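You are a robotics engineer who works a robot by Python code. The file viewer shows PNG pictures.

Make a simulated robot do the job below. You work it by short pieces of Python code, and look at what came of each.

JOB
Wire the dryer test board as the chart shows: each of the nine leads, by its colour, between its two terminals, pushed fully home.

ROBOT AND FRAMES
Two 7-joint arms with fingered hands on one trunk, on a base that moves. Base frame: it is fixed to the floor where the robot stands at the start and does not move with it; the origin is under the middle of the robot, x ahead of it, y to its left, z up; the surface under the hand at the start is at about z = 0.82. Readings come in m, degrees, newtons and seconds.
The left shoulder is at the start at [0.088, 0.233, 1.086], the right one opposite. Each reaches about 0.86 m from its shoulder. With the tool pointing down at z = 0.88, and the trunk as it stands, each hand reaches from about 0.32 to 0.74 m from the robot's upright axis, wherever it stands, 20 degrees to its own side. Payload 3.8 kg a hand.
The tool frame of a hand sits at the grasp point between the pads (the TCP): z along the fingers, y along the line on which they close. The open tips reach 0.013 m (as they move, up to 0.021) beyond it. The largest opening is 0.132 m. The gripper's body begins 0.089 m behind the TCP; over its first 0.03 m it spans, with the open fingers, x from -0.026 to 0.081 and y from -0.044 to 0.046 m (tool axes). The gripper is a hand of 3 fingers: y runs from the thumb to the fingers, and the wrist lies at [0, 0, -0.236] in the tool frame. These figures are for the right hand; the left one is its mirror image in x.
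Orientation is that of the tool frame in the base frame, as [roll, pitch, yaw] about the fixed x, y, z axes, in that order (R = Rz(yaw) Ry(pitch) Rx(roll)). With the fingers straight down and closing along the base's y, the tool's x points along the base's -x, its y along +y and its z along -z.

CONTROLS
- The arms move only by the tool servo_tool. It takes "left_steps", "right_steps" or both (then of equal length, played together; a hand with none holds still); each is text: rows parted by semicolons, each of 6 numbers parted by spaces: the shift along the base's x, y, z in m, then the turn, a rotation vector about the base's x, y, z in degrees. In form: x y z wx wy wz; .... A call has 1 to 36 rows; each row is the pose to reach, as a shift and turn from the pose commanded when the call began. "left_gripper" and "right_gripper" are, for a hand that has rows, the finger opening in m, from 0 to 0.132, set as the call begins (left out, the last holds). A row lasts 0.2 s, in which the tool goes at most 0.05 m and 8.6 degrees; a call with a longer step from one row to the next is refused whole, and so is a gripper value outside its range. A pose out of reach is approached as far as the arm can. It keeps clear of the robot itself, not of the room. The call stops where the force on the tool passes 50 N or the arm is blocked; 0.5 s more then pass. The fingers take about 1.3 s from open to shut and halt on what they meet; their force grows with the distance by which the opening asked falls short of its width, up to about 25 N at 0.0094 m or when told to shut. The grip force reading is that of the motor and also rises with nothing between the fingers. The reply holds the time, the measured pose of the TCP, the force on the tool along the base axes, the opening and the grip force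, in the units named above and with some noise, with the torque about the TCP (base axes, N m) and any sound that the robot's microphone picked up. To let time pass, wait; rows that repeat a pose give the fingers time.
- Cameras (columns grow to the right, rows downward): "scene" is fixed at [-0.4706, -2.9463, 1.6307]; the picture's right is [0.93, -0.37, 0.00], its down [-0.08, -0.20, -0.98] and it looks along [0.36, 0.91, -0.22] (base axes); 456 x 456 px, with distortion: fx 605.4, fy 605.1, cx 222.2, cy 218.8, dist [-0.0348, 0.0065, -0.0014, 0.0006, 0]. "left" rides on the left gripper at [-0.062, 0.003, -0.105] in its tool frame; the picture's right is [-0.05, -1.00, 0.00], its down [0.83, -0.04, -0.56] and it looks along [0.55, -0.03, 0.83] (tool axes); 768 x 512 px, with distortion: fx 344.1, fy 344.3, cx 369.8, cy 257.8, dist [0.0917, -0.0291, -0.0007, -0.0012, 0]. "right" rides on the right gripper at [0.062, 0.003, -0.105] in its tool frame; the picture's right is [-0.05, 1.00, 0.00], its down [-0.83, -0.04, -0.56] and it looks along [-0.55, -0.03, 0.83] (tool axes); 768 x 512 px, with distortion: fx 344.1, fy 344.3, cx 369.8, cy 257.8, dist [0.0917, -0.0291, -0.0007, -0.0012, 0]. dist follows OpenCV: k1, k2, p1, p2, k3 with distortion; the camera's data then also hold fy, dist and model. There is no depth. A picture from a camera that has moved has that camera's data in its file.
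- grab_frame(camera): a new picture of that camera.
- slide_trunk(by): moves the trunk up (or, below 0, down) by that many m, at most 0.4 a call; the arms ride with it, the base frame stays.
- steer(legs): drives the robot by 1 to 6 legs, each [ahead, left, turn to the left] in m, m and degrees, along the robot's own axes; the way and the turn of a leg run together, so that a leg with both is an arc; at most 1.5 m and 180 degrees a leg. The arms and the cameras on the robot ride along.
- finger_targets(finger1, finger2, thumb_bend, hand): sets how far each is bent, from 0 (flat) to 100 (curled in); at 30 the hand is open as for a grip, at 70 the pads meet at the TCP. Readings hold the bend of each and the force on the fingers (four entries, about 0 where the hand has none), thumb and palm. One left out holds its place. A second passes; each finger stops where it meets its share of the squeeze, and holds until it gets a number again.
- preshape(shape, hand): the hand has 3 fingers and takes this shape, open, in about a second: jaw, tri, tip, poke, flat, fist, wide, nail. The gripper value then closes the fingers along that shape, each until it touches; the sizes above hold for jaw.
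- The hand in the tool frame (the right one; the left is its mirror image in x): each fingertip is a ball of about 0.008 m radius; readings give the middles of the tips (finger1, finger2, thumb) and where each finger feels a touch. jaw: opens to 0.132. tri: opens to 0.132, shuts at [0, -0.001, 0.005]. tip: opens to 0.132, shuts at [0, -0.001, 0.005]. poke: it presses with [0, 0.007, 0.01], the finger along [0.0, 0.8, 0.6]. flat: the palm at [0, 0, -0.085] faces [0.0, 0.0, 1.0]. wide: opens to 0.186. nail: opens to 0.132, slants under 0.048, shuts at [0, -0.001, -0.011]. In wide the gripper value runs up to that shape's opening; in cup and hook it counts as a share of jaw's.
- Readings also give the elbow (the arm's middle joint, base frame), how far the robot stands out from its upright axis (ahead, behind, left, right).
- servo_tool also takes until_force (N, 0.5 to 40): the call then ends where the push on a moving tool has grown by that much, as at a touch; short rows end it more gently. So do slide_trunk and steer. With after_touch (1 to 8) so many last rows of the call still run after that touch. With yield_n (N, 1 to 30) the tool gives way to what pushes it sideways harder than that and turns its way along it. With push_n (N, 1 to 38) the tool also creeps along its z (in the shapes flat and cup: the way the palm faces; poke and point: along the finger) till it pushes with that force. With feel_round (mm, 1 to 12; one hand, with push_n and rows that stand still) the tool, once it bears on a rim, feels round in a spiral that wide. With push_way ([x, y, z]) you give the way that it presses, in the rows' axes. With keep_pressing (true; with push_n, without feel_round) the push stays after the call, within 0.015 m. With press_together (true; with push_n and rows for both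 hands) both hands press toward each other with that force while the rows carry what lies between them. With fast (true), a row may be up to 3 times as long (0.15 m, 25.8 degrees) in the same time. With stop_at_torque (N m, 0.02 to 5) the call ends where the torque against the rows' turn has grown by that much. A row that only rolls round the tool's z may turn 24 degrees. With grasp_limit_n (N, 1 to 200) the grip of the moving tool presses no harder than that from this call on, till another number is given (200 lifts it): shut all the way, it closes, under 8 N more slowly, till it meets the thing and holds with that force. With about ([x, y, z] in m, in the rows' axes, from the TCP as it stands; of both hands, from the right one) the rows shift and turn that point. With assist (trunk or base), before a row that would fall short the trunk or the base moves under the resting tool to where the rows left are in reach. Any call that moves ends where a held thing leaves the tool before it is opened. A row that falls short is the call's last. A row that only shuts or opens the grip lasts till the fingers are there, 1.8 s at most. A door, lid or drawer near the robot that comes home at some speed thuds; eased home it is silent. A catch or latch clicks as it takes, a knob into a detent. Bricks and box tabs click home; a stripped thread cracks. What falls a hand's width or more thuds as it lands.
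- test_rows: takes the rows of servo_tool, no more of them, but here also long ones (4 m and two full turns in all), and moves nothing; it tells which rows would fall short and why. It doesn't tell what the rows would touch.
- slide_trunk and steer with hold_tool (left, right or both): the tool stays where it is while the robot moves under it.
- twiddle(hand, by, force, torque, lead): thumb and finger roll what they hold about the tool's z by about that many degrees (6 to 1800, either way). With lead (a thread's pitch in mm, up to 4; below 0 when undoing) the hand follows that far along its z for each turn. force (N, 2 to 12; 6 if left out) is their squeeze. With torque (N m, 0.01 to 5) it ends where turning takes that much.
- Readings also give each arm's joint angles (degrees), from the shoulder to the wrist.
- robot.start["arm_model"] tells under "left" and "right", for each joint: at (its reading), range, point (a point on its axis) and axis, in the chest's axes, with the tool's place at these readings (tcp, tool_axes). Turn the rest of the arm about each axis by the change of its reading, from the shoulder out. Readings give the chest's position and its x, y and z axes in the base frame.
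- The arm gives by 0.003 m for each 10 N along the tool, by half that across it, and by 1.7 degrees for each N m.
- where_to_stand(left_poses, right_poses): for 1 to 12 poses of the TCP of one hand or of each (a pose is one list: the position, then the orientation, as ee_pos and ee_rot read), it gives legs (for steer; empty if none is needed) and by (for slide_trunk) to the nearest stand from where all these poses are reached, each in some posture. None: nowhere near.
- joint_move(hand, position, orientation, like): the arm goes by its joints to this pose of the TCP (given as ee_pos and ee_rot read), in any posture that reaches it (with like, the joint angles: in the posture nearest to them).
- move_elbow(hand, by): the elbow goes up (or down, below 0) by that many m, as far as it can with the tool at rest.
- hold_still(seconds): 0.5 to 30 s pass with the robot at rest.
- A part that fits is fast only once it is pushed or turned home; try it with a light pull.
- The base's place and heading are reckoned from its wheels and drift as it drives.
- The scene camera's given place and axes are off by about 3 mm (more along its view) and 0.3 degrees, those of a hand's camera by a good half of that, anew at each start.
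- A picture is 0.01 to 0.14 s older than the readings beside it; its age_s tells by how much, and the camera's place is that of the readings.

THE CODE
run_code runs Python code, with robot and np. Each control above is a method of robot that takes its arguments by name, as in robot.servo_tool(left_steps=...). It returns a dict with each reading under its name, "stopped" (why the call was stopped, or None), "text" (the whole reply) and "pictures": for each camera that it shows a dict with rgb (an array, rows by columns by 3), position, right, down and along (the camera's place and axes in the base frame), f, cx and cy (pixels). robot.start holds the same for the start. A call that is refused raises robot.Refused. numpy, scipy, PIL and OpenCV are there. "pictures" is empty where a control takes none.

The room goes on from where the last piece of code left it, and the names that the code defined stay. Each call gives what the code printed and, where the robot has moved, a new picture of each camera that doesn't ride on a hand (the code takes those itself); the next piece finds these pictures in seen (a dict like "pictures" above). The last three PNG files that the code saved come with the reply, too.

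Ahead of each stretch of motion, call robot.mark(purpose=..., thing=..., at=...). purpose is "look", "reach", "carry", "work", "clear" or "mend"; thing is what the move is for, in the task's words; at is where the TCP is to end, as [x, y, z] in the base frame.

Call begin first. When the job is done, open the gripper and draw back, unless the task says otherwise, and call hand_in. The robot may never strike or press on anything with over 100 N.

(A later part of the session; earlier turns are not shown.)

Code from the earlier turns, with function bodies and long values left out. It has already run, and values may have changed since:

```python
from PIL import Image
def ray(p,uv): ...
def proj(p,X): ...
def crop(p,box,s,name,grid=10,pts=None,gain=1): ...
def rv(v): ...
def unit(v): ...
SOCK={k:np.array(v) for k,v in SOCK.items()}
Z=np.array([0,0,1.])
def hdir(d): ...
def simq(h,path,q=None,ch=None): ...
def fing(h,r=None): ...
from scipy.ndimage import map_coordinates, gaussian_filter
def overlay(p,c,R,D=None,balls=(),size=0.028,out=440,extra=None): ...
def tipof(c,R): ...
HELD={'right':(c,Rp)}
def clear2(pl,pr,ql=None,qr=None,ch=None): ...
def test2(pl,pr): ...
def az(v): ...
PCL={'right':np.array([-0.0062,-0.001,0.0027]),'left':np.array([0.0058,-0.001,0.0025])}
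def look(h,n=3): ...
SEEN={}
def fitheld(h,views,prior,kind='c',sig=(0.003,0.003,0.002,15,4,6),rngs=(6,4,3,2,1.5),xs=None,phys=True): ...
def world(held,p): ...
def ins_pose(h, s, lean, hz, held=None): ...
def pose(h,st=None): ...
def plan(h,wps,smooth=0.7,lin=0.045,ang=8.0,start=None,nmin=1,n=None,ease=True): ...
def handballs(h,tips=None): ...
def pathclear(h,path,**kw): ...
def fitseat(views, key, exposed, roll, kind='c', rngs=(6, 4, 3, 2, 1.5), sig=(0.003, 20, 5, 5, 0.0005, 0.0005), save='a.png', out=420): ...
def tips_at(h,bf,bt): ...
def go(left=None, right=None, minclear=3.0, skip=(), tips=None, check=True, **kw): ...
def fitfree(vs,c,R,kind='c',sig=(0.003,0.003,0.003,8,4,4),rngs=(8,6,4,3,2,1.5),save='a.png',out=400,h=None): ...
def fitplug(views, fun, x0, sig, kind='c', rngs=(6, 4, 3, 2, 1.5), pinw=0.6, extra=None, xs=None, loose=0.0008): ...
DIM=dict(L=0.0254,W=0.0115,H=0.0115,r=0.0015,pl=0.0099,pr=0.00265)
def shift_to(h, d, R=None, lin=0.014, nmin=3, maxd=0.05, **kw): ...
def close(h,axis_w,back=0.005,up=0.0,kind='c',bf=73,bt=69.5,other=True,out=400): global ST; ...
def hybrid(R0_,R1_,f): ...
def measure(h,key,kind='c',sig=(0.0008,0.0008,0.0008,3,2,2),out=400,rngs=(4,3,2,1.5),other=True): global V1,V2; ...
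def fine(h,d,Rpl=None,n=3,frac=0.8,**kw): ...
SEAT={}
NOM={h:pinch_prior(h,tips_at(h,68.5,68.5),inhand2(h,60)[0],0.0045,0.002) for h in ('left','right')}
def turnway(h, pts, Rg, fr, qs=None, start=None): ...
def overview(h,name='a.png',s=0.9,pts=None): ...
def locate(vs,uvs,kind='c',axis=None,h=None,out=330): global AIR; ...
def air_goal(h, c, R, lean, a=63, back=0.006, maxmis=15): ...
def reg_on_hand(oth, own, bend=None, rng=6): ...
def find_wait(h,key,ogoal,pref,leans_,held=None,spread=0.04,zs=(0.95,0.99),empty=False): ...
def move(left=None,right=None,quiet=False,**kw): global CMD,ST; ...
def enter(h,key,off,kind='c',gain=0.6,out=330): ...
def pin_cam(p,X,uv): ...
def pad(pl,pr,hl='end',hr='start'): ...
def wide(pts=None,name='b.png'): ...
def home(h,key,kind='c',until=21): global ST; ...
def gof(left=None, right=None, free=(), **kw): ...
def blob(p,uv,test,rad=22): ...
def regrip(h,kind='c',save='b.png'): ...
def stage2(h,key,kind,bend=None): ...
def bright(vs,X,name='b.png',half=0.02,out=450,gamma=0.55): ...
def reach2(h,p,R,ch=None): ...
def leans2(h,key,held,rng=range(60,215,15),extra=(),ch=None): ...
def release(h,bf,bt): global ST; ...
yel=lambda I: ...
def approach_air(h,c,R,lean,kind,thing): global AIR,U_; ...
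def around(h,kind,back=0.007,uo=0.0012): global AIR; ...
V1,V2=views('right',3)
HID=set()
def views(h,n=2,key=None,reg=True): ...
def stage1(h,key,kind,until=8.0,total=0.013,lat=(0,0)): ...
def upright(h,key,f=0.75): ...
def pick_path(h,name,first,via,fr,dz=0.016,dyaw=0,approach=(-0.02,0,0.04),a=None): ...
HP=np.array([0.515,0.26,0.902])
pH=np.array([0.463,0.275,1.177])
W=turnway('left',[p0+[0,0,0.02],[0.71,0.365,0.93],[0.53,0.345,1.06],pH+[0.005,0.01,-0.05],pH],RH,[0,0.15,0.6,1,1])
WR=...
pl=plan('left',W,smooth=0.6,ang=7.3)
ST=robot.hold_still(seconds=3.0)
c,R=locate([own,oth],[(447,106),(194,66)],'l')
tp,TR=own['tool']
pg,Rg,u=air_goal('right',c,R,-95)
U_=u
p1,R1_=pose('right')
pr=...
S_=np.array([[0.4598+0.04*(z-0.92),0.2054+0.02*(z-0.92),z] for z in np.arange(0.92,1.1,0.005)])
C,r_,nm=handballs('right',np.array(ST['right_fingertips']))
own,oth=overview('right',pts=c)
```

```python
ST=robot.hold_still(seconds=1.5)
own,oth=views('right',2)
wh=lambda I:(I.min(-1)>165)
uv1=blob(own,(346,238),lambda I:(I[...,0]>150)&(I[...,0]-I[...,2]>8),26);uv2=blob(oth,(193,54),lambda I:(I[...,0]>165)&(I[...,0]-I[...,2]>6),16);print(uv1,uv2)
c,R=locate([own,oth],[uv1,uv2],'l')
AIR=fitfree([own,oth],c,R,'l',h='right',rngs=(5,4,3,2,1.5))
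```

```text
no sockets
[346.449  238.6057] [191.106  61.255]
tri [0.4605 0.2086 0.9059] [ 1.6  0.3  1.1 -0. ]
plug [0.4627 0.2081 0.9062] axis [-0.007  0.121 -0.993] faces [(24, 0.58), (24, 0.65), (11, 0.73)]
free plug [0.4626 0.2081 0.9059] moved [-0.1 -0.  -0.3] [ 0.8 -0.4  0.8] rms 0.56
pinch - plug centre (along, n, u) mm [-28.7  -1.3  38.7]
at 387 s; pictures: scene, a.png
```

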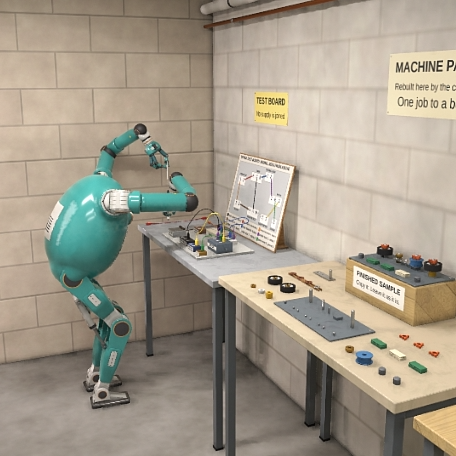

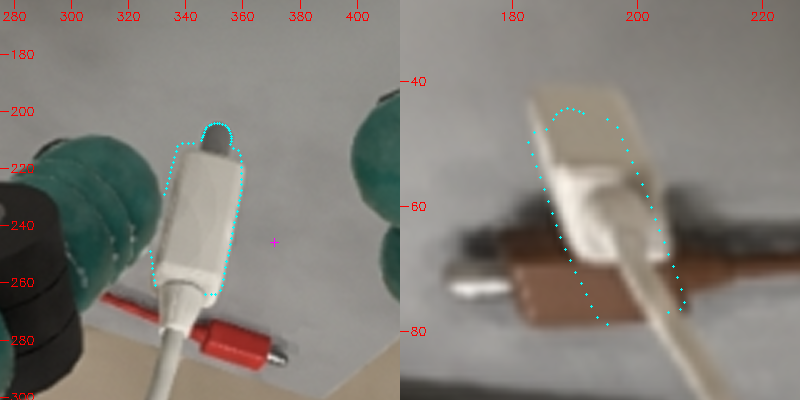

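```python
c,R=locate([own,oth],[(345.5,238),(193.7,54.7)],'l')
AIR=fitfree([own,oth],c,R,'l',h='right',sig=(0.0015,0.0015,0.0015,6,3,3),rngs=(3,2,1.5))
```

```text
tri [0.4616 0.2128 0.9033] [-1.2 -0.2 -0.8  0. ]
plug [0.4615 0.2129 0.905 ] axis [ 0.031 -0.019 -0.999] faces [(4, 0.57), (6, 0.65), (20, 0.66)]
free plug [0.4614 0.2129 0.9051] moved [-0.2  0.1  0.2] [-2.5  0.9 -0.4] rms 0.66
pinch - plug centre (along, n, u) mm [-23.2  -3.   43.5]
at 387 s; pictures: a.png
```

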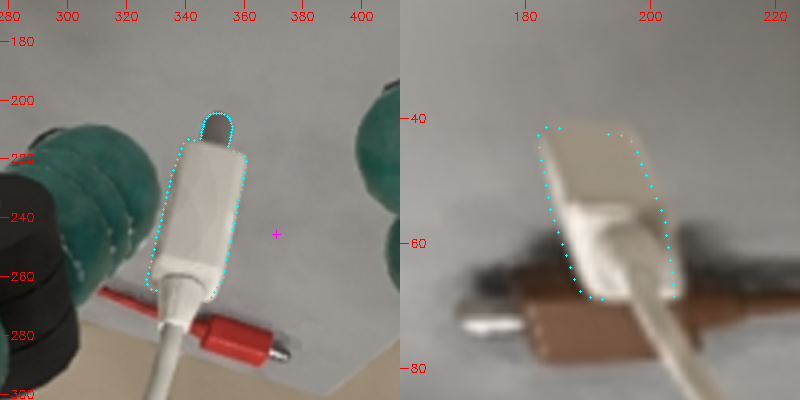

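```python
def around(h,kind,back=0.007,uo=0.0012,yaw=0):
    global AIR
    c,R=AIR;tp,TR=SEEN[h];d=c-back*R[:,0]+uo*U_-(tp+TR@PCL[h]);print(d)
    shift_to(h,d,rv([0,0,yaw])@pose(h)[1],maxd=0.06)
    own,oth=views(h,2);oth=reg_on_hand(oth,own)
    AIR=fitfree([own,oth],c,R,kind,h=h,sig=(0.002,0.002,0.002,8,3,3),rngs=(6,4,3,2,1.5));return own,oth
own,oth=around('right','l',back=0.008,uo=0.002,yaw=6)
```

```text
[ 0.0014  0.0405 -0.0166]
t 388.1 right [0.4631 0.2042 0.9114] err [ 2.4  0.3 -1.6] 1.7 deg F [0.9, 0.2, -0.6] ff 0.0 0.0 q [ 108   26  -60   91   89  -77 -127]
no sockets
watching camera shifted [-1.5  0.5 -0.5] score 0.46 63
free plug [0.4607 0.2133 0.9039] moved [-0.7  0.4 -1.2] [-3.8 -0.7 -0.1] rms 0.41
pinch - plug centre (along, n, u) mm [-7.9  0.6  2.5]
at 388 s; pictures: scene, a.png
```

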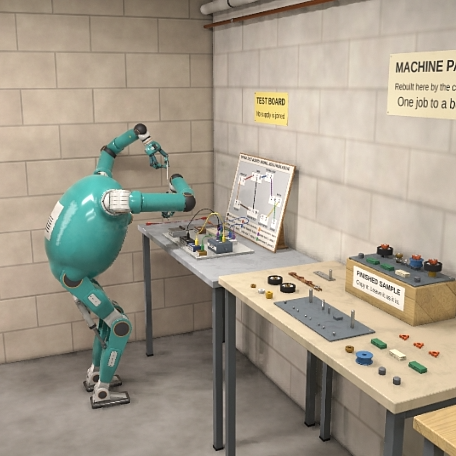

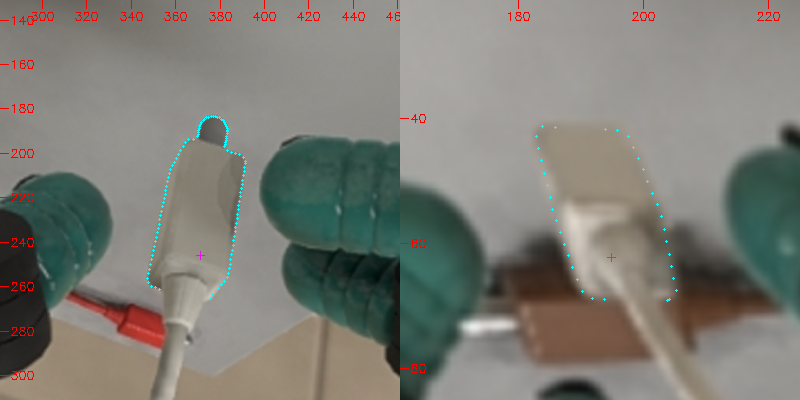

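```python
close('right',AIR[1][:,0],back=0.007,up=0.001,kind='l',other=False)
regrip('left','l')
leans2('right','N',HELD['right'],range(90,135,7));leans2('left','D1',HELD['left'],range(90,150,10),extra=('N',))
ph,Rh=ins_pose('right',SOCK['N'],-110,0.007)
pw,Rw=find_wait('left','N',(ph,Rh),(0.44,-0.02),[100,110,90],zs=(1.0,1.03),spread=0.02)
p0,_=pose('left');p1,_=pose('right')
WR=turnway('right',[p1+[0,-0.03,0.07],[0.46,0.03,1.05],[0.46,-0.15,1.05],ph+[0,-0.005,0.06],ph],Rh,[0,0.4,0.9,1,1])
WL=turnway('left',[[0.46,0.22,1.17],[0.45,0.09,1.13],pw],Rw,[0.2,0.6,1])
pr=plan('right',WR,smooth=0.6,lin=0.04);pl=plan('left',WL,smooth=0.6,lin=0.035);print(len(pl),len(pr));pl,pr=pad(pl,pr,'start','end')
dist=[np.linalg.norm(a[0]-b[0]) for a,b in zip(pl,pr)]
print(len(pl),np.round(dist,2),clear2(pl,pr),simq('left',pl),simq('right',pr),pathclear('left',pl),pathclear('right',pr),test2(pl,pr))
```

```text
right tips mm [[11.6, 16.0, -10.0], [-12.5, 8.4, 3.8], [-0.2, -12.1, 6.3]] bend [70.0, 71.0, 69.0] ff [0.0, 12.7, 0.1, 0.1, 12.7, 0.0] gap 0.0196 F [0.9, -0.4, -0.7]
no sockets
right held: d [-0.6  0.3 -0.5] [-1.  -0.7  1.9] rms 0.37 balls [[-6.8, -12.2, 1.4], [-6.0, 11.8, 1.8]] axis [-0.1   -0.05  -0.994]
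finger clearance ([8.3, 11.1, 10.3], 88)
left held: d [ 0.1 -0.7 -1.1] [ 5.5 -0.5  1.2] rms 0.48 balls [[-7.6, 12.9, 5.0], [-7.7, -11.2, 5.2]] axis [ 0.039  0.136 -0.99 ]
finger clearance ([3.5, 11.9, 12.0], 80)
r N |  | -90:5/21 -97:13/22 -104:19/21 -111:16/20 -118:13/18 -125:10/16 -132:7/14
l D1 | N | 90:43/10 100:44/19 110:43/25 120:41/22 130:38/19 140:34/17
wait [ 0.44 -0.02  1.  ] 100 sees True [390. 138.] margin 23 clear 0.152 apart 0.20
12 17
17 [0.26 0.23 0.22 0.23 0.24 0.25 0.24 0.24 0.24 0.24 0.25 0.24 0.24 0.23 0.22 0.21 0.21] [0.115 0.113 0.126 0.156 0.19  0.198 0.199 0.2   0.2   0.201 0.204 0.202 0.194 0.18  0.163 0.154 0.152] {'q': array([118.,  60., -61., 121., -77.,  66.,  59.]), 'err': np.float64(0.0), 'margin': 21, 'endm': 23, 'dq': 5, 'elbow': array([0.39, 0.42, 1.16])} {'q': array([  61.,   88.,  -27.,  127.,  101.,  -66., -144.]), 'err': np.float64(0.0), 'margin': 17, 'endm': 17, 'dq': 8, 'elbow': array([ 0.23, -0.51,  1.08])} (147.3, 'heater', 'f1', 16) (19.8, 'plugL1', 'f2', 16) every row is in reach
at 389 s; pictures: scene, a.png, b.png
```

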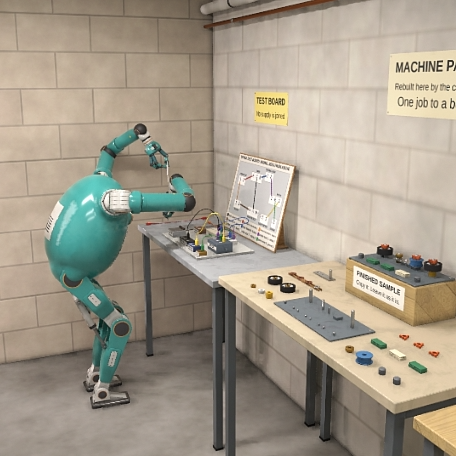

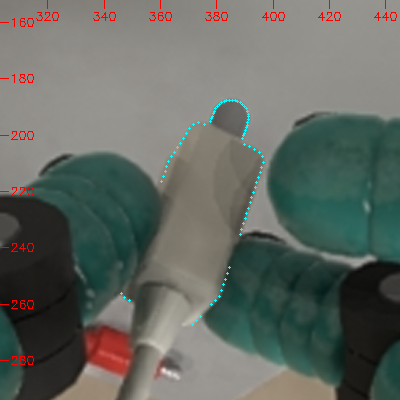

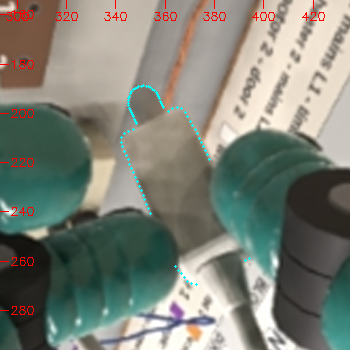

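```python
robot.mark(purpose='carry',thing='white lead to mains N',at=[float(v) for v in ph])
r=go(pl,pr)
HID.add('N')
off,Rpl=measure('right','N','l',sig=(0.0015,0.0015,0.002,5,4,4),rngs=(6,4,3,2,1.5));wide(SOCK['N'])
```

```text
t 393.2 left [ 0.4424 -0.0105  1.0299] err [ 2.5 -3.9 -0.3] 1.1 deg F [-1.6, -0.1, -0.4] ff 9.1 8.9 q [130  63 -76 120 -70  55  55]
t 393.2 right [ 0.471  -0.1673  0.8976] err [4.2 1.  1.6] 1.6 deg F [-0.1, -0.2, -0.6] ff 13.4 13.3 q [  63   91  -30  127  102  -62 -145]
right held: d [-0.1 -1.1  1.3] [ 3.6 -2.8  2.3] rms 0.61 balls [[-6.7, -10.7, 0.6], [-5.7, 12.8, 1.8]] axis [ 0.049 -0.032 -0.998]
tip - socket mm [ 3.42 -1.02  9.05] tilt 3.4 sees socket [True, False] shift [ 0.4  0.2 -0.2]
at 393 s; pictures: scene, a.png, b.png
```

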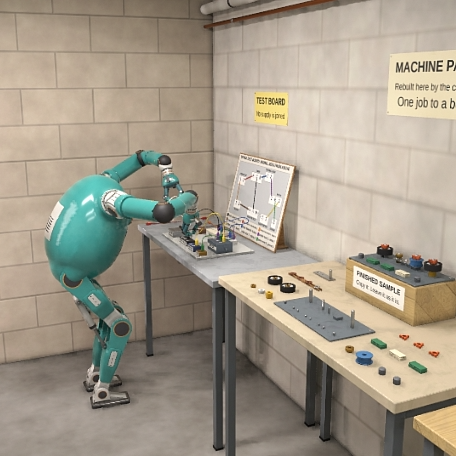

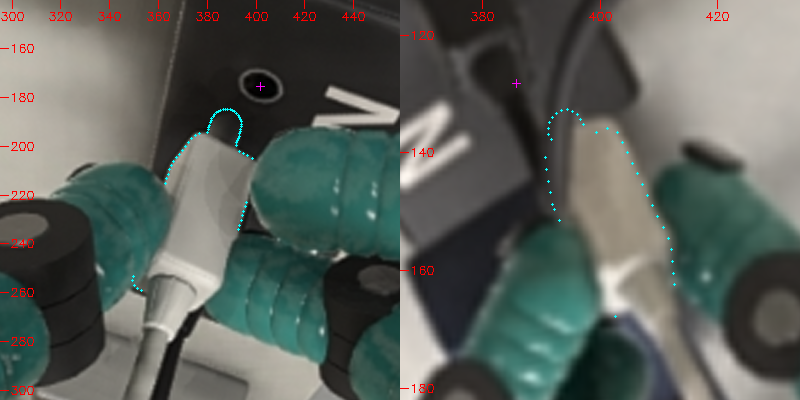

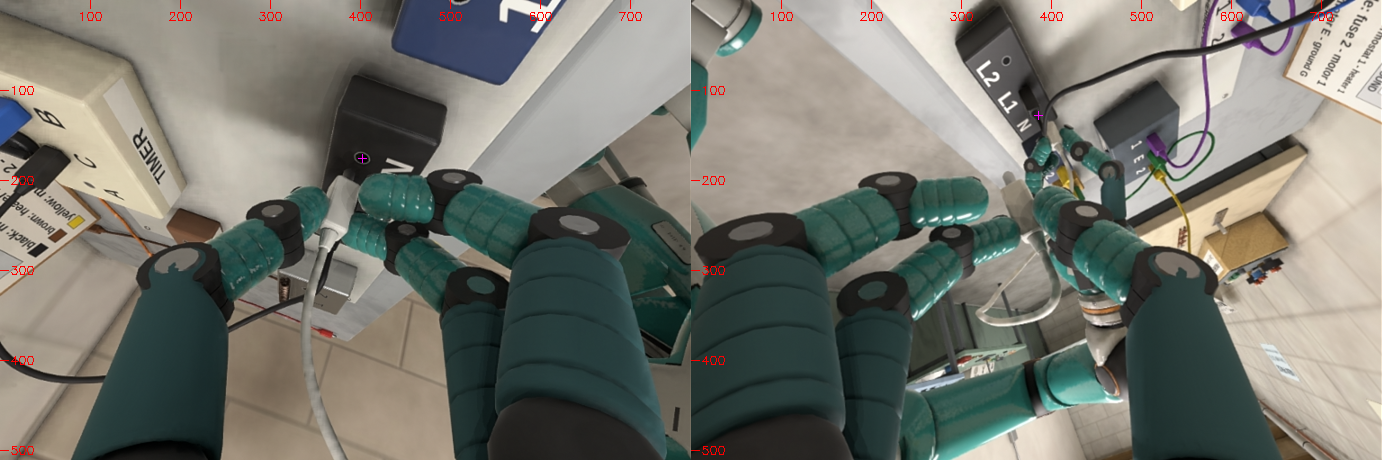

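```python
def align(h,key,off,Rpl,kind='c',tol=0.0009,out=330,other=True):
    hz=0.0022;g=0.95
    for i in range(3):
        fine(h,-off*[g,g,1]+[0,0,hz],Rpl,n=3,quiet=True)
        off,Rpl=measure(h,key,kind,out=out,sig=(0.0006,0.0006,0.0006,3,1.5,1.5),other=other)
        if np.linalg.norm(off[:2])<tol+0.0002*i:break
        hz=max(0.0012,min(off[2],0.0022)-0.0004);g=0.65
    return off,Rpl
off,Rpl=measure('right','N','l',sig=(0.0015,0.0015,0.002,5,4,4),rngs=(5,4,3,2,1.5),other=False)
robot.mark(purpose='work',thing='white plug into mains N',at=[float(v) for v in ph-0.017*Z])
off,Rpl=align('right','N',off,Rpl,'l',tol=0.0011,other=False)
bright([V1,V2],SOCK['N']+0.006*Z,gamma=0.7)
```

```text
right held: d [-2.2  1.1  2.9] [-0.9  1.2 -2. ] rms 0.40 balls [[-4.1, -11.9, -2.6], [-3.9, 11.6, -0.9]] axis [ 0.021 -0.003 -1.   ]
tip - socket mm [ 3.06 -3.35 11.29] tilt 1.2 sees socket [True] shift []
right held: d [-0.  -0.  -0.1] [ 0.5  0.1 -0.3] rms 0.43 balls [[-4.0, -11.9, -2.4], [-3.9, 11.6, -1.0]] axis [ 0.017 -0.    -1.   ]
tip - socket mm [-0.49  1.51  1.37] tilt 1.0 sees socket [True] shift []
right held: d [ 0.1 -0.1 -0.3] [-0.1  1.6 -0.7] rms 0.38 balls [[-3.9, -11.8, -2.2], [-4.1, 11.7, -0.7]] axis [ 0.01   0.028 -1.   ]
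tip - socket mm [-0.37  1.33  1.19] tilt 1.7 sees socket [True] shift []
right held: d [ 0.  -0.1 -0.3] [-0.2  1.9 -0.1] rms 0.41 balls [[-3.8, -11.8, -2.1], [-4.2, 11.7, -0.5]] axis [ 0.008  0.043 -0.999]
tip - socket mm [-0.23  1.36  1.4 ] tilt 2.5 sees socket [True] shift []
at 396 s; pictures: scene, a.png, b.png
```

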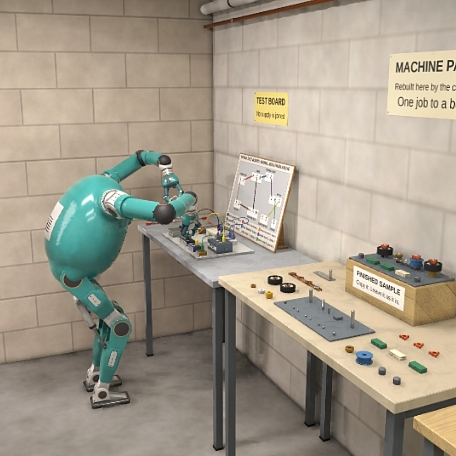

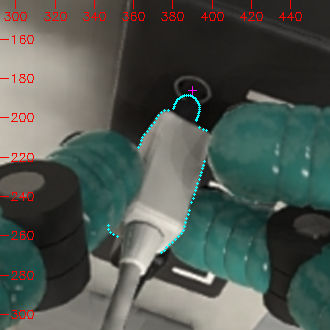

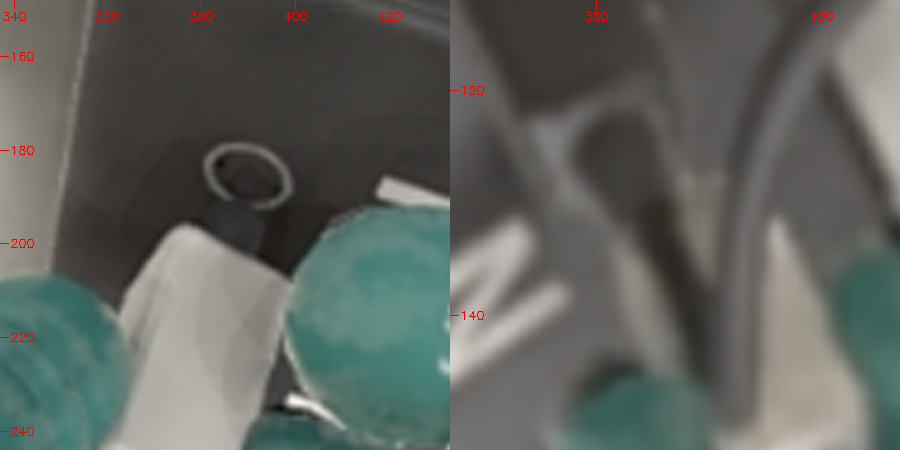

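```python
print(ST['right_force'],ST['right_finger forces'])
c,R=world(HELD['right'],V1);b0=tipof(c,R)-R[:,0]*DIM['pr'];d_=unit(b0-V1['position']);t_=(SOCK['N'][2]+DIM['pr']-b0[2])/d_[2];print('slide along ray',t_*1e3,'tip',((b0+d_*t_-SOCK['N'])*1e3).round(1),d_)
c2=c+d_*t_
Image.fromarray(np.hstack([overlay(V2,cc,R,None,V2['balls'],size=0.03,out=420,extra=proj(V2,SOCK['N'])) for cc in (c,c2)])).save('a.png');print(list(V2['obs']),proj(V2,c),proj(V2,c2))
```

```text
[-1.0, 0.7, 2.6] [0.0, 14.8, 0.0, 0.0, 14.1, 0.1]
slide along ray 2.1565682971832874 tip [-0.3  2.9  2.7] [-0.0035  0.7635 -0.6458]
['L2'] [394.988  147.0281] [393.8031 144.834 ]
at 396 s; pictures: a.png
```

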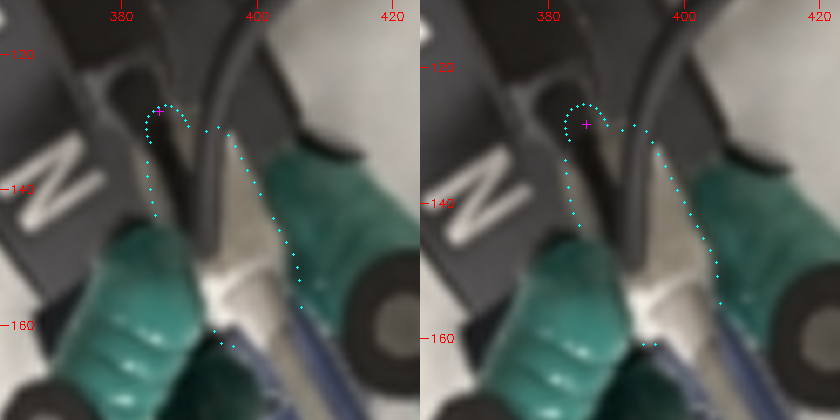

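```python
tp,TR=V1['tool'];HELD['right']=(TR.T@(c+d_*0.0025-tp),HELD['right'][1])
p0,Rq=pose('right');e0_=np.array(ST['right_ee_pos'])
r=move(right=[(p0+[0,-0.0005,0.0028],Rq),(p0+[0.0003,-0.0022,0.003],Rq),(p0+[0.0003,-0.0022,0.003],Rq)])
print((np.array(ST['right_ee_pos'])-e0_)*1e3)
off,Rpl=measure('right','N','l',sig=(0.00015,0.0005,0.00015,3,2,2),rngs=(3,2,1.5),other=False)
bright([V1,V2],SOCK['N']+0.006*Z,gamma=0.7)
```

```text
t 396.6 right [ 0.4679 -0.1671  0.8896] err [ 2.9  1.4 -0.3] 1.8 deg F [0.5, -0.7, 0.1] ff 13.7 13.8 q [  63   90  -31  128  100  -63 -144]
[ 0.6 -2.6  1.7]
right held: d [ 0.2 -0.1  0.2] [-0.1 -3.7  2.1] rms 0.46 balls [[-6.1, -11.0, -0.1], [-5.5, 12.5, 1.4]] axis [ 0.029 -0.03  -0.999]
tip - socket mm [ 1.01  0.93 -0.21] tilt 2.4 sees socket [True] shift []
at 397 s; pictures: scene, a.png, b.png
```

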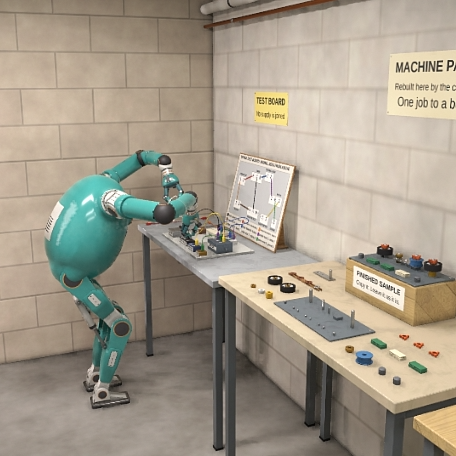

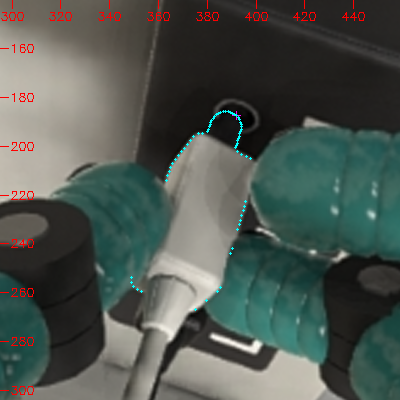

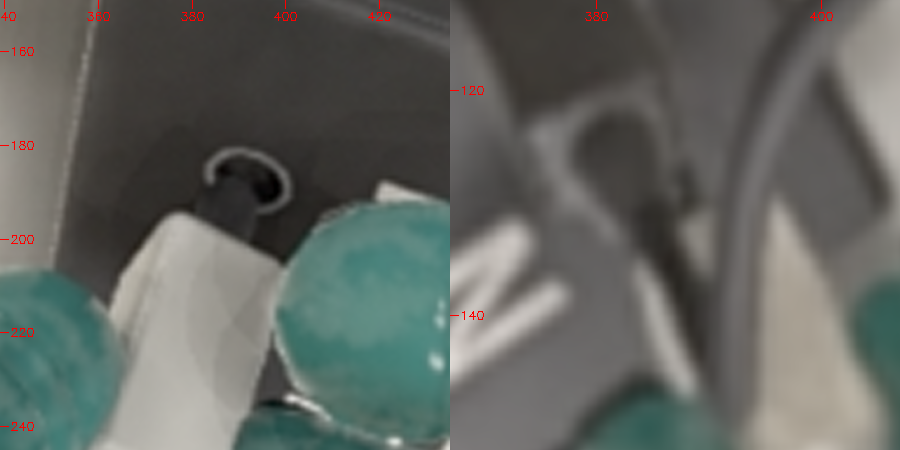

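```python
F=enter('right','N',off,'l',gain=0.9)
V1,V2=views('right',3);bright([V1],SOCK['N']+0.006*Z,'a.png',gamma=0.7)
```

```text
t 397.5 right [ 0.4675 -0.1676  0.8865] err [3.4 1.7 0.2] 1.8 deg F [0.0, -0.3, 2.0] ff 13.9 14.0 q [  62   90  -31  128  100  -62 -144]
at 398 s; pictures: scene, b.png, a.png
```

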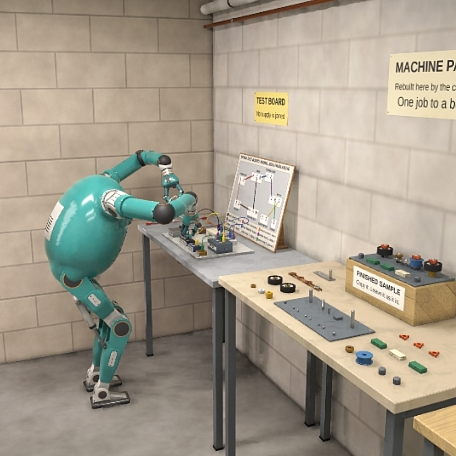

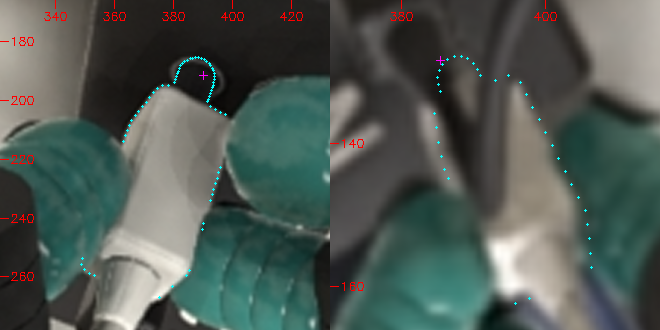

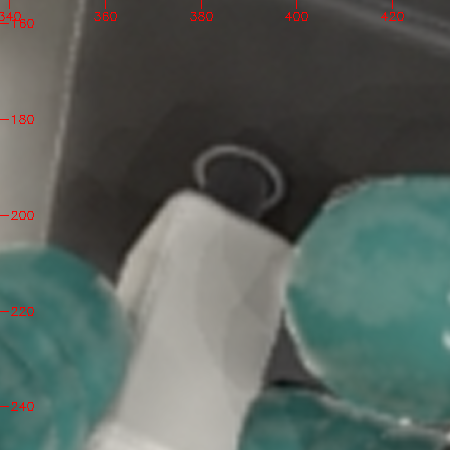

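```python
_fitseat=fitseat;SOLO=[True]
def fitseat(vs,*a,**k): return _fitseat(vs[:1] if SOLO[0] else vs,*a,**k)
e,c,R=stage1('right','N','l',8.0);fing('right')
```

```text
t 399.6 pressed 8.9 mm F [0.8, -0.1, 3.5] ff [0.0, 10.5, 0.0, 0.1, 11.4, 0.0] []
['L2', 'D1'] ['L2'] kin depth [ -0.2  -0.4 -10.3] True
N pin showing 5.3 mm axis [-0.031 -0.03  -0.999] roll -103 xy [ 0.2 -1.4] rms 0.51
right tips mm [[11.6, 16.0, -10.0], [-11.8, 7.5, 2.6], [1.0, -12.9, 6.4]] bend [70.0, 71.0, 70.0] ff [0.0, 10.5, 0.0, 0.1, 11.4, 0.0] gap 0.02 F [0.8, -0.1, 3.5]
at 400 s; pictures: scene, a.png
```

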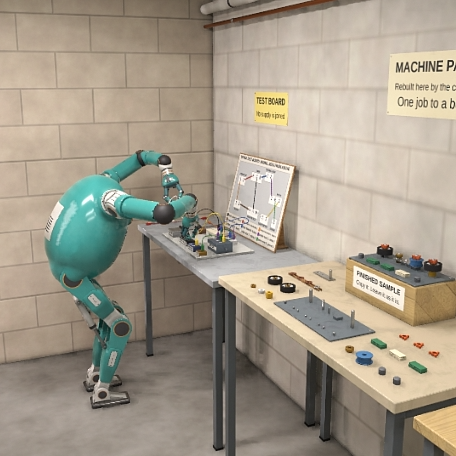

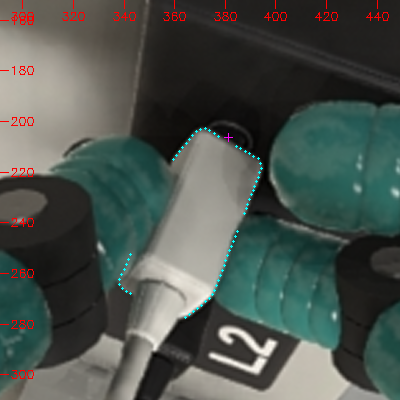

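```python
def fitseat(vs,*a,**k):
    if SOLO[0]:
        sg=list(k.get('sig',(0.003,20,5,5,0.0005,0.0005)));sg[4]=sg[5]=0.0003;k['sig']=tuple(sg);vs=vs[:1]
    return _fitseat(vs,*a,**k)
e,c,R,own=SEAT['right'];SEAT['right']=(0.0045,c,R,own);upright('right','N',0.5)
e,c,R,o=stage2('right','N','l')
```

```text
after opening ff [0.0, 0.0, 0.1, 0.0, 0.0, 0.1] [70.0, 67.0, 62.0]
rise by [ 2.3  1.4 25. ] skew -0.2 -> -0.2
N pin showing 1.3 mm axis [-0.021 -0.035 -0.999] roll -105 xy [-2.2 -0.4] rms 0.74
tips over the shoulder by [ 0.3 -1.7 13.9]
at 402 s; pictures: scene, a.png
```

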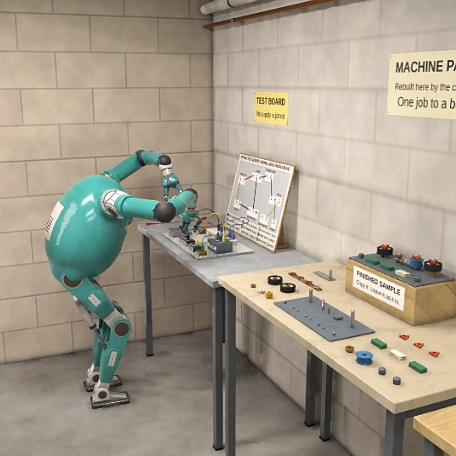

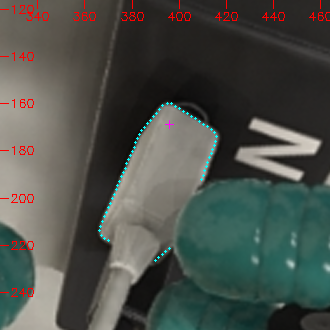

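```python
own,oth=views('right',3);print(own.get('obs'),proj(own,SOCK['N']));raw=look('right',3);print(proj(raw,SOCK['N']))
def ringfit(p,key,uv0,rng=8,rad=0.0034):
    # the thin bright ring round a socket, partly hidden by the plug
    I=gaussian_filter(p['rgb'].astype(np.float32).mean(-1),0.6);an=np.linspace(0,2*np.pi,48,endpoint=False);S=SOCK[key];u0=proj(p,S)
    ring=lambda r:proj(p,S+r*np.c_[np.cos(an),np.sin(an),0*an])-u0
    A,B,C_=ring(rad),ring(rad*1.3),ring(rad*0.72);g=np.arange(-rng,rng+.01,0.25);G=np.stack(np.meshgrid(g,g,indexing='ij'),-1)[:,:,None]+np.array(uv0)
    f=lambda P:map_coordinates(I,[P[...,1],P[...,0]],order=1);v=f(G+A)-np.maximum(f(G+B),f(G+C_));sc=np.clip(v,0,15).sum(-1);i,j=np.unravel_index(sc.argmax(),sc.shape);return np.array(uv0)+[g[i],g[j]],sc.max()
uv,sc_=ringfit(raw,'N',(402,166));print(uv,sc_)
o1=pin_cam(raw,SOCK['N'],uv);o1['tool']=(raw['tool'][0]+o1['position']-raw['position'],raw['tool'][1]);o1['balls']=[(b+o1['position']-raw['position'],r_) for b,r_ in raw['balls']]
e,c,R=fitseat([o1],'N',0.0045,-105,'l',(5,4,3,2,1.5),out=450,sig=(0.002,10,3,3,0.0003,0.0003))
tc=tips_at('right',71.3,71.3);o=o1['tool'][0]+o1['tool'][1]@((tc[1]+tc[2])/2)-(c-R[:,0]*DIM['L']/2);print(o*1e3);SEAT['right']=(e,c,R,o)
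```

```text
{'L2': (array([369.1145, 249.9157]), np.float64(0.049), -0.0036, array([ 0.4655, -0.0829,  0.8586]))} [395.5448 168.4066]
[397.5475 165.1038]
[404.   166.25] 228.4824
cam shift [2.8 0.4 0.3]
N pin showing 3.8 mm axis [-0.037 -0.049 -0.998] roll -106 xy [ 0.5 -0.2] rms 0.61
[ 0.257 -1.384 13.275]
at 402 s; pictures: a.png
```

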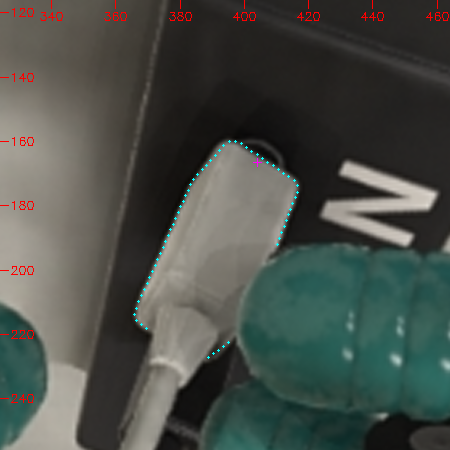

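```python
r=home('right','N','l')
```

```text
t 404.9 pressed 9.7 mm F [-1.3, 0.5, 8.4] ff [0.0, 9.6, 0.1, 0.1, 2.3, 0.0] ['heard: snap']
right tips mm [[11.6, 16.0, -10.0], [-11.4, 5.2, 3.1], [0.0, -8.1, 3.6]] bend [70.0, 72.0, 70.0] ff [0.0, 9.6, 0.1, 0.1, 2.3, 0.0] gap 0.0155 F [-1.3, 0.5, 8.4]
stopped in row 8 (right hand): the force on the tool changed by as much as was asked; the commanded pose now lies on the row's line, as far along as the tool got
no sockets
N pin showing -0.7 mm axis [ 0.013  0.01  -1.   ] roll -107 xy [-2.2 -0.1] rms 0.57
at 405 s; pictures: scene, a.png
```

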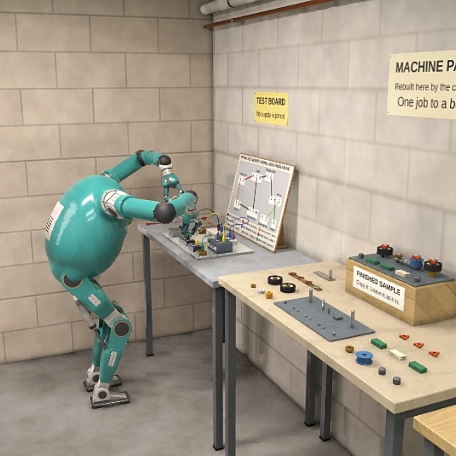

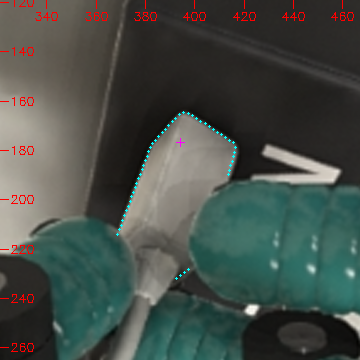

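```python
HID.clear();SOLO[0]=False
ph,Rh=ins_pose('left',SOCK['D1'],122,0.007)
pw,Rw=find_wait('right','D1',(ph,Rh),(0.48,-0.37),[-130,-140,-120],held=NOM['right'],zs=(1.0,1.02),spread=0.03)
p0,Rq=pose('left');p1,R1_=pose('right')
WR=turnway('right',[p1+0.025*hdir(-110)+0.03*Z,p1+[-0.02,-0.05,0.12],[0.45,-0.31,1.05],pw],Rw,[0,0.1,0.6,1])
WL=turnway('left',[[0.42,-0.08,1.04],[0.42,-0.18,1.03],ph+[-0.005,0,0.06],ph],Rh,[0.2,0.7,1,1])
pr=plan('right',WR,smooth=0.6,lin=0.04);pl=plan('left',WL,smooth=0.6,lin=0.03);print(len(pl),len(pr));pl=[pose('left')]*3+pl;pl,pr=pad(pl,pr,'end','end')
print(len(pl),clear2(pl,pr),simq('left',pl),simq('right',pr),pathclear('left',pl),pathclear('right',pr[1:]),test2(pl,pr))
```

```text
wait [ 0.48 -0.37  1.02] -130 sees True [481. 154.] margin 16 clear 0.163 apart 0.21
13 10
16 [0.16  0.167 0.167 0.168 0.175 0.184 0.193 0.188 0.171 0.156 0.148 0.148 0.153 0.16  0.162 0.163] {'q': array([ 124.,   18.,  -82.,   96., -112.,   59.,  103.]), 'err': np.float64(0.0), 'margin': 23, 'endm': 41, 'dq': 7, 'elbow': array([0.43, 0.19, 1.13])} {'q': array([ 106.,  121.,  -68.,  105.,  129.,  -75., -152.]), 'err': np.float64(0.0001), 'margin': 16, 'endm': 20, 'dq': 10, 'elbow': array([ 0.11, -0.51,  1.19])} (22.1, 'plugD2', 'f2nail', 14) (46.2, 'plugN', 'f2nail', 0) every row is in reach
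at 405 s; pictures: scene
```

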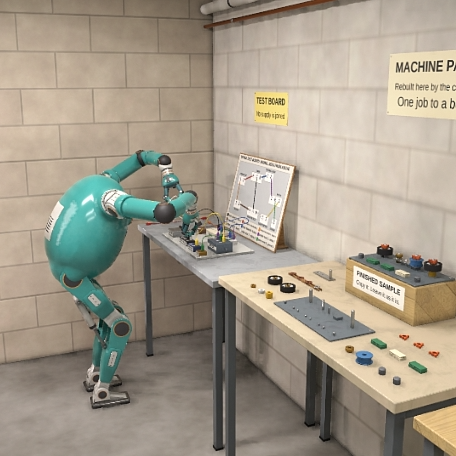

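```python
robot.mark(purpose='clear',thing='white plug in mains N',at=[float(v) for v in pw])
release('right',62,61)
pr=plan('right',WR,smooth=0.6,lin=0.04);pl=[pose('left')]*3+plan('left',WL,smooth=0.6,lin=0.03);pl,pr=pad(pl,pr,'end','end')
robot.mark(purpose='carry',thing='white plug to door 1',at=[float(v) for v in ph])
r=gof(pl,pr,free=('right',))
off,Rpl=measure('left','D1','l',sig=(0.0012,0.0012,0.0012,5,4,4),rngs=(6,4,3,2,1.5));wide(SOCK['D1'])
```

```text
right tips mm [[11.6, 16.0, -10.0], [-12.5, 21.6, 4.9], [0.6, -23.6, 3.7]] bend [70.0, 62.0, 60.0] ff [0.1, 0.0, 0.0, 0.0, 0.0, 0.0] gap 0.029 F [-0.5, 0.0, 0.6]
t 410.1 left [ 0.4578 -0.222   0.8933] err [ 2.9 -4.5 -2.4] 1.4 deg F [0.8, 0.1, 0.9] ff 9.0 9.0 q [ 135   19  -95   96 -106   45  110]
t 410.1 right [ 0.4774 -0.3753  1.0474] err [ 1.9  3.  -0.9] 1.8 deg F [0.2, 0.4, -0.6] ff 0.0 0.0 q [  75  127  -45  106  140  -66 -160]
left held: d [ 1.2  0.  -1.8] [-3.3  2.  -0.4] rms 0.72 balls [[-9.5, 11.3, 6.8], [-9.0, -11.7, 6.0]] axis [ 0.012 -0.052 -0.999]
tip - socket mm [ 1.47 -4.16  3.39] tilt 3.1 sees socket [True, True] shift [-0.9 -0.5 -0.3]
at 410 s; pictures: scene, a.png, b.png
```

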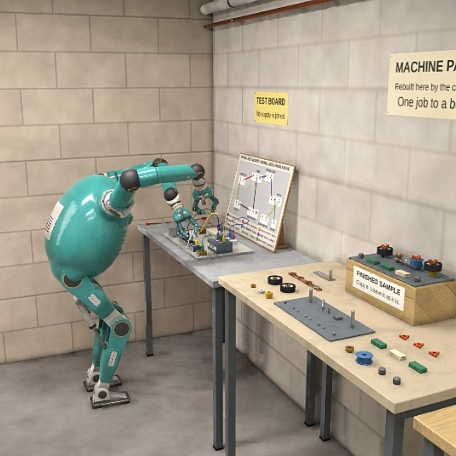

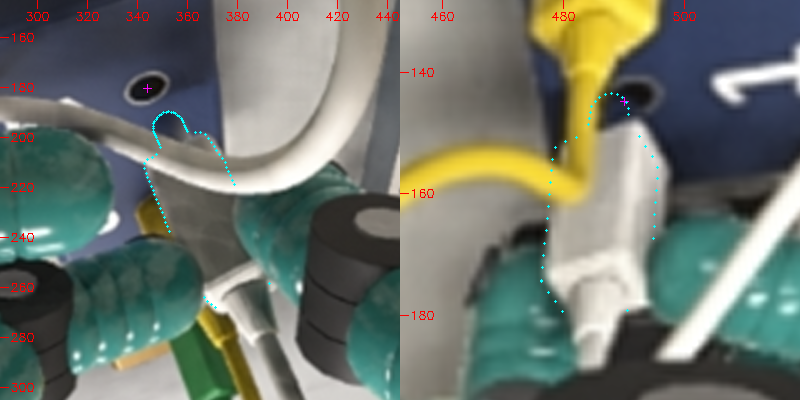

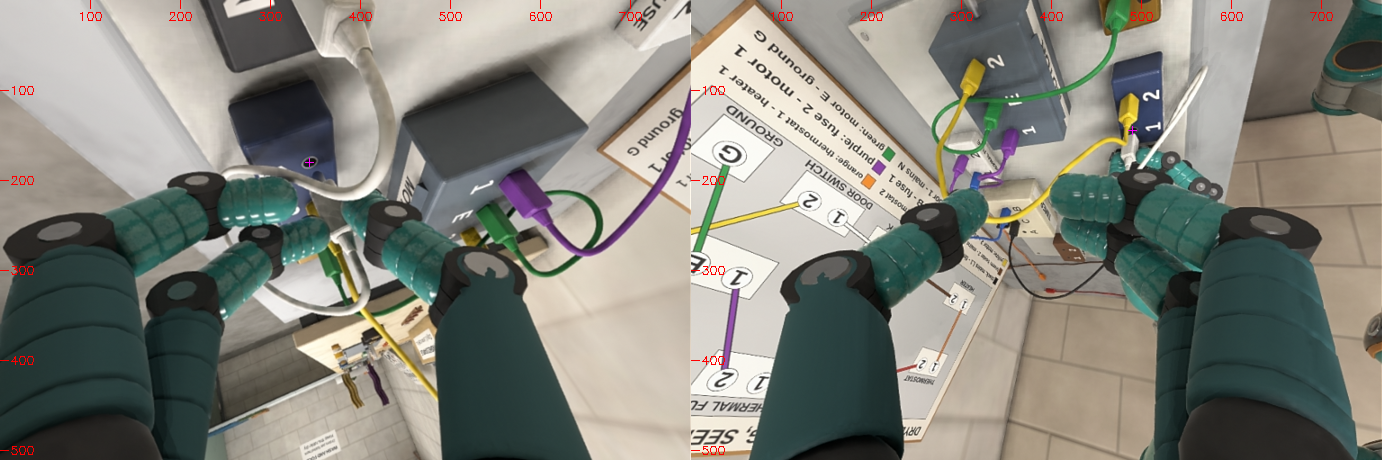

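```python
OCC={}
_views=views
def views(h,n=2,key=None,reg=True):
    a,b=_views(h,n,key,reg)
    for p in (a,b):
        ex=[]
        for poly,rp in OCC.get(p['hand'],[]):
            poly=np.array(poly,float);s=np.r_[0,np.cumsum(np.linalg.norm(np.diff(poly,axis=0),axis=1))];t=np.arange(0,s[-1],rp*0.6)
            ex+=[(p['position']+0.03*ray(p,np.array([np.interp(k,s,poly[:,0]),np.interp(k,s,poly[:,1])])),0.03*rp/344) for k in t]
        p['balls']=list(p['balls'])+ex
    return a,b
OCC['left']=[([(320,195),(340,203),(360,212),(380,216),(400,212)],9)];OCC['right']=[([(485,135),(483,150),(481,160),(470,156),(460,156)],4.5)]
off,Rpl=measure('left','D1','l',sig=(0.0015,0.0015,0.0015,6,4,4),rngs=(5,4,3,2,1.5))
off,Rpl=measure('left','D1','l',sig=(0.0015,0.0015,0.0015,6,4,4),rngs=(3,2,1.5),out=500)
```

```text
left held: d [-0.8 -0.   0.6] [ 0.6 -1.  -0.5] rms 0.56 balls [[-8.7, 11.4, 6.2], [-8.0, -11.6, 5.6]] axis [ 0.015 -0.033 -0.999]
tip - socket mm [ 1.37 -3.08  4.12] tilt 2.1 sees socket [True] shift []
left held: d [-1.5 -0.5  1.8] [-1.4 -0.6  0.6] rms 0.53 balls [[-7.0, 11.8, 4.8], [-6.5, -11.1, 3.6]] axis [ 0.002 -0.027 -1.   ]
tip - socket mm [ 0.99 -1.04  5.59] tilt 1.5 sees socket [True] shift []
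at 410 s; pictures: a.png
```

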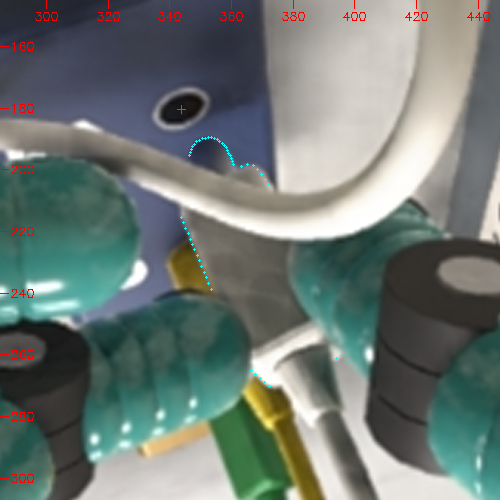

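```python
def measure_b(h,key,kind='c',sig=(0.0015,0.0015,0.0015,5,3,3),out=450,rngs=(4,3,2,1.5)):
    global V1,V2
    V1,V2=views(h,3,key);vs=[V1,V2]
    hd,rms=fitheld(h,vs,HELD[h],kind,sig,rngs,phys=False);HELD[h]=hd
    c,R=world(hd,V1);off=tipof(c,R)-SOCK[key]
    print('tip - socket mm',(off*1e3).round(2),'tilt %.1f'%np.degrees(np.arccos(-R[2,0])),'sees',[list(p.get('obs',{})) for p in vs],'shift',(fitplug.shift*1e3).round(1))
    Image.fromarray(np.hstack([overlay(p,c,R,None,p['balls'],size=0.032,out=out,extra=proj(p,SOCK[key])) for p in vs])).save('a.png')
    return off,R
off,Rpl=measure_b('left','D1','l')
```

```text
left held: d [ 1.7  0.5 -2.3] [ 0.4 -0.1 -0.2] rms 0.61 balls [[-8.8, 11.3, 7.0], [-8.2, -11.7, 6.0]] axis [ 0.005 -0.024 -1.   ]
tip - socket mm [ 1.31 -3.33  3.91] tilt 1.4 sees [['D1'], ['D1', 'TA']] shift [-1.  -0.4 -0.4]
at 410 s; pictures: a.png
```

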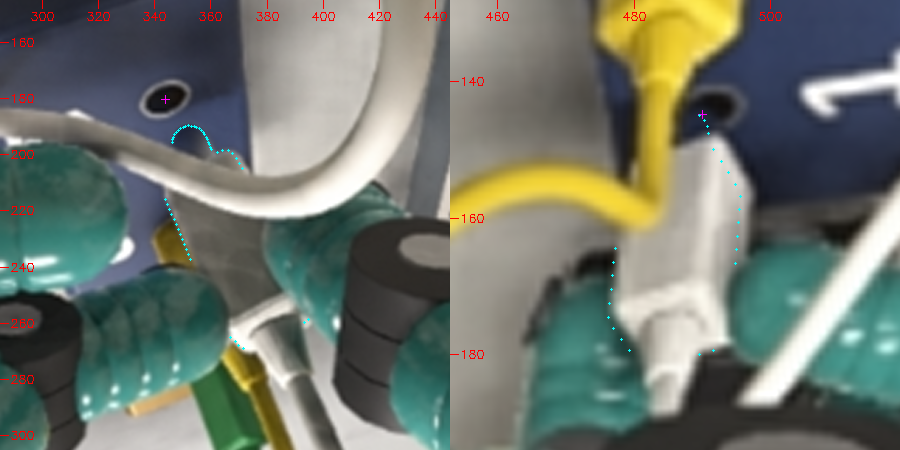

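```python
robot.mark(purpose='work',thing='white plug into door 1',at=[float(v) for v in ph-0.017*Z])
fine('left',-off*[0.9,0.9,1]+[0,0,0.0025],Rpl,n=3)
OCC['left']=[([(320,195),(340,203),(360,212),(380,216),(400,212)],11)]
off,Rpl=measure_b('left','D1','l',sig=(0.0005,0.0005,0.0005,3,1.5,1.5));bright([V1,V2],SOCK['D1']+0.006*Z,gamma=0.7)
```

```text
t 410.9 left [ 0.4551 -0.2184  0.8924] err [ 1.4 -3.9 -1.9] 1.3 deg F [-0.2, 0.0, -0.7] ff 9.0 9.0 q [ 135   19  -95   97 -106   45  110]
left held: d [-0.6 -0.2  0.7] [ 0.8 -1.2  0.3] rms 0.55 balls [[-8.0, 11.6, 6.3], [-7.5, -11.4, 5.6]] axis [-0.007 -0.007 -1.   ]
tip - socket mm [ 0.72 -1.21  2.99] tilt 0.6 sees [['D1'], ['D1', 'TA']] shift [-0.2  0.3  0.4]
at 411 s; pictures: scene, a.png, b.png
```

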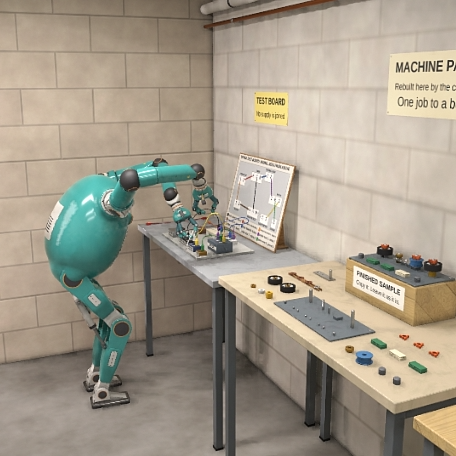

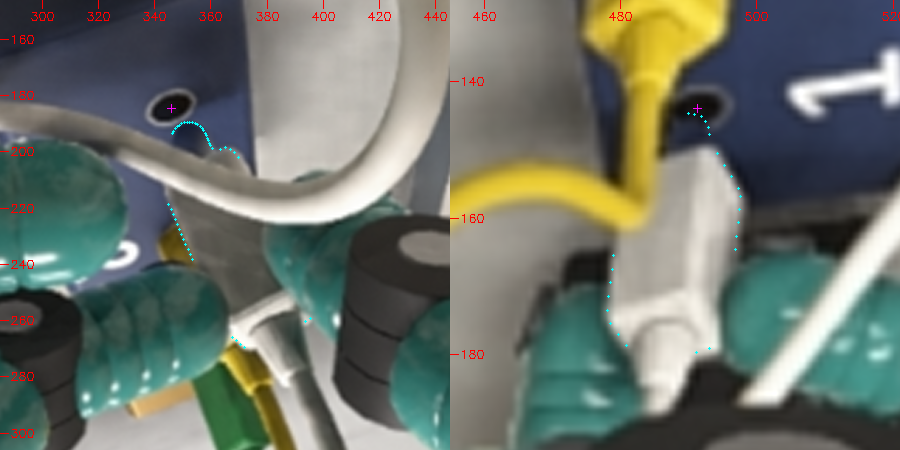

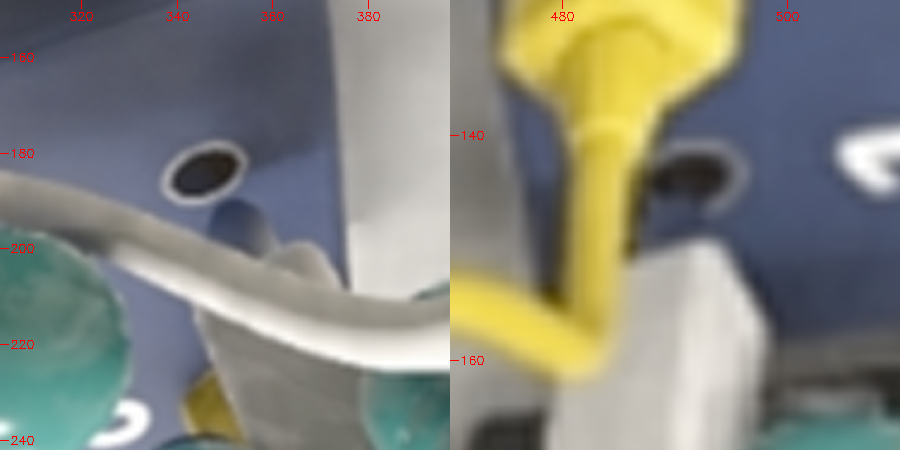

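```python
F=enter('left','D1',off,'l',gain=0.85)
V1,V2=views('left',3);bright([V1,V2],SOCK['D1']+0.006*Z,'a.png',gamma=0.7)
```

```text
t 411.8 left [ 0.4538 -0.2166  0.8883] err [ 0.7 -3.2  0.8] 1.4 deg F [-0.4, -0.7, 0.7] ff 9.6 9.2 q [ 134   19  -95   98 -108   45  111]
no sockets
no sockets
at 412 s; pictures: scene, b.png, a.png
```

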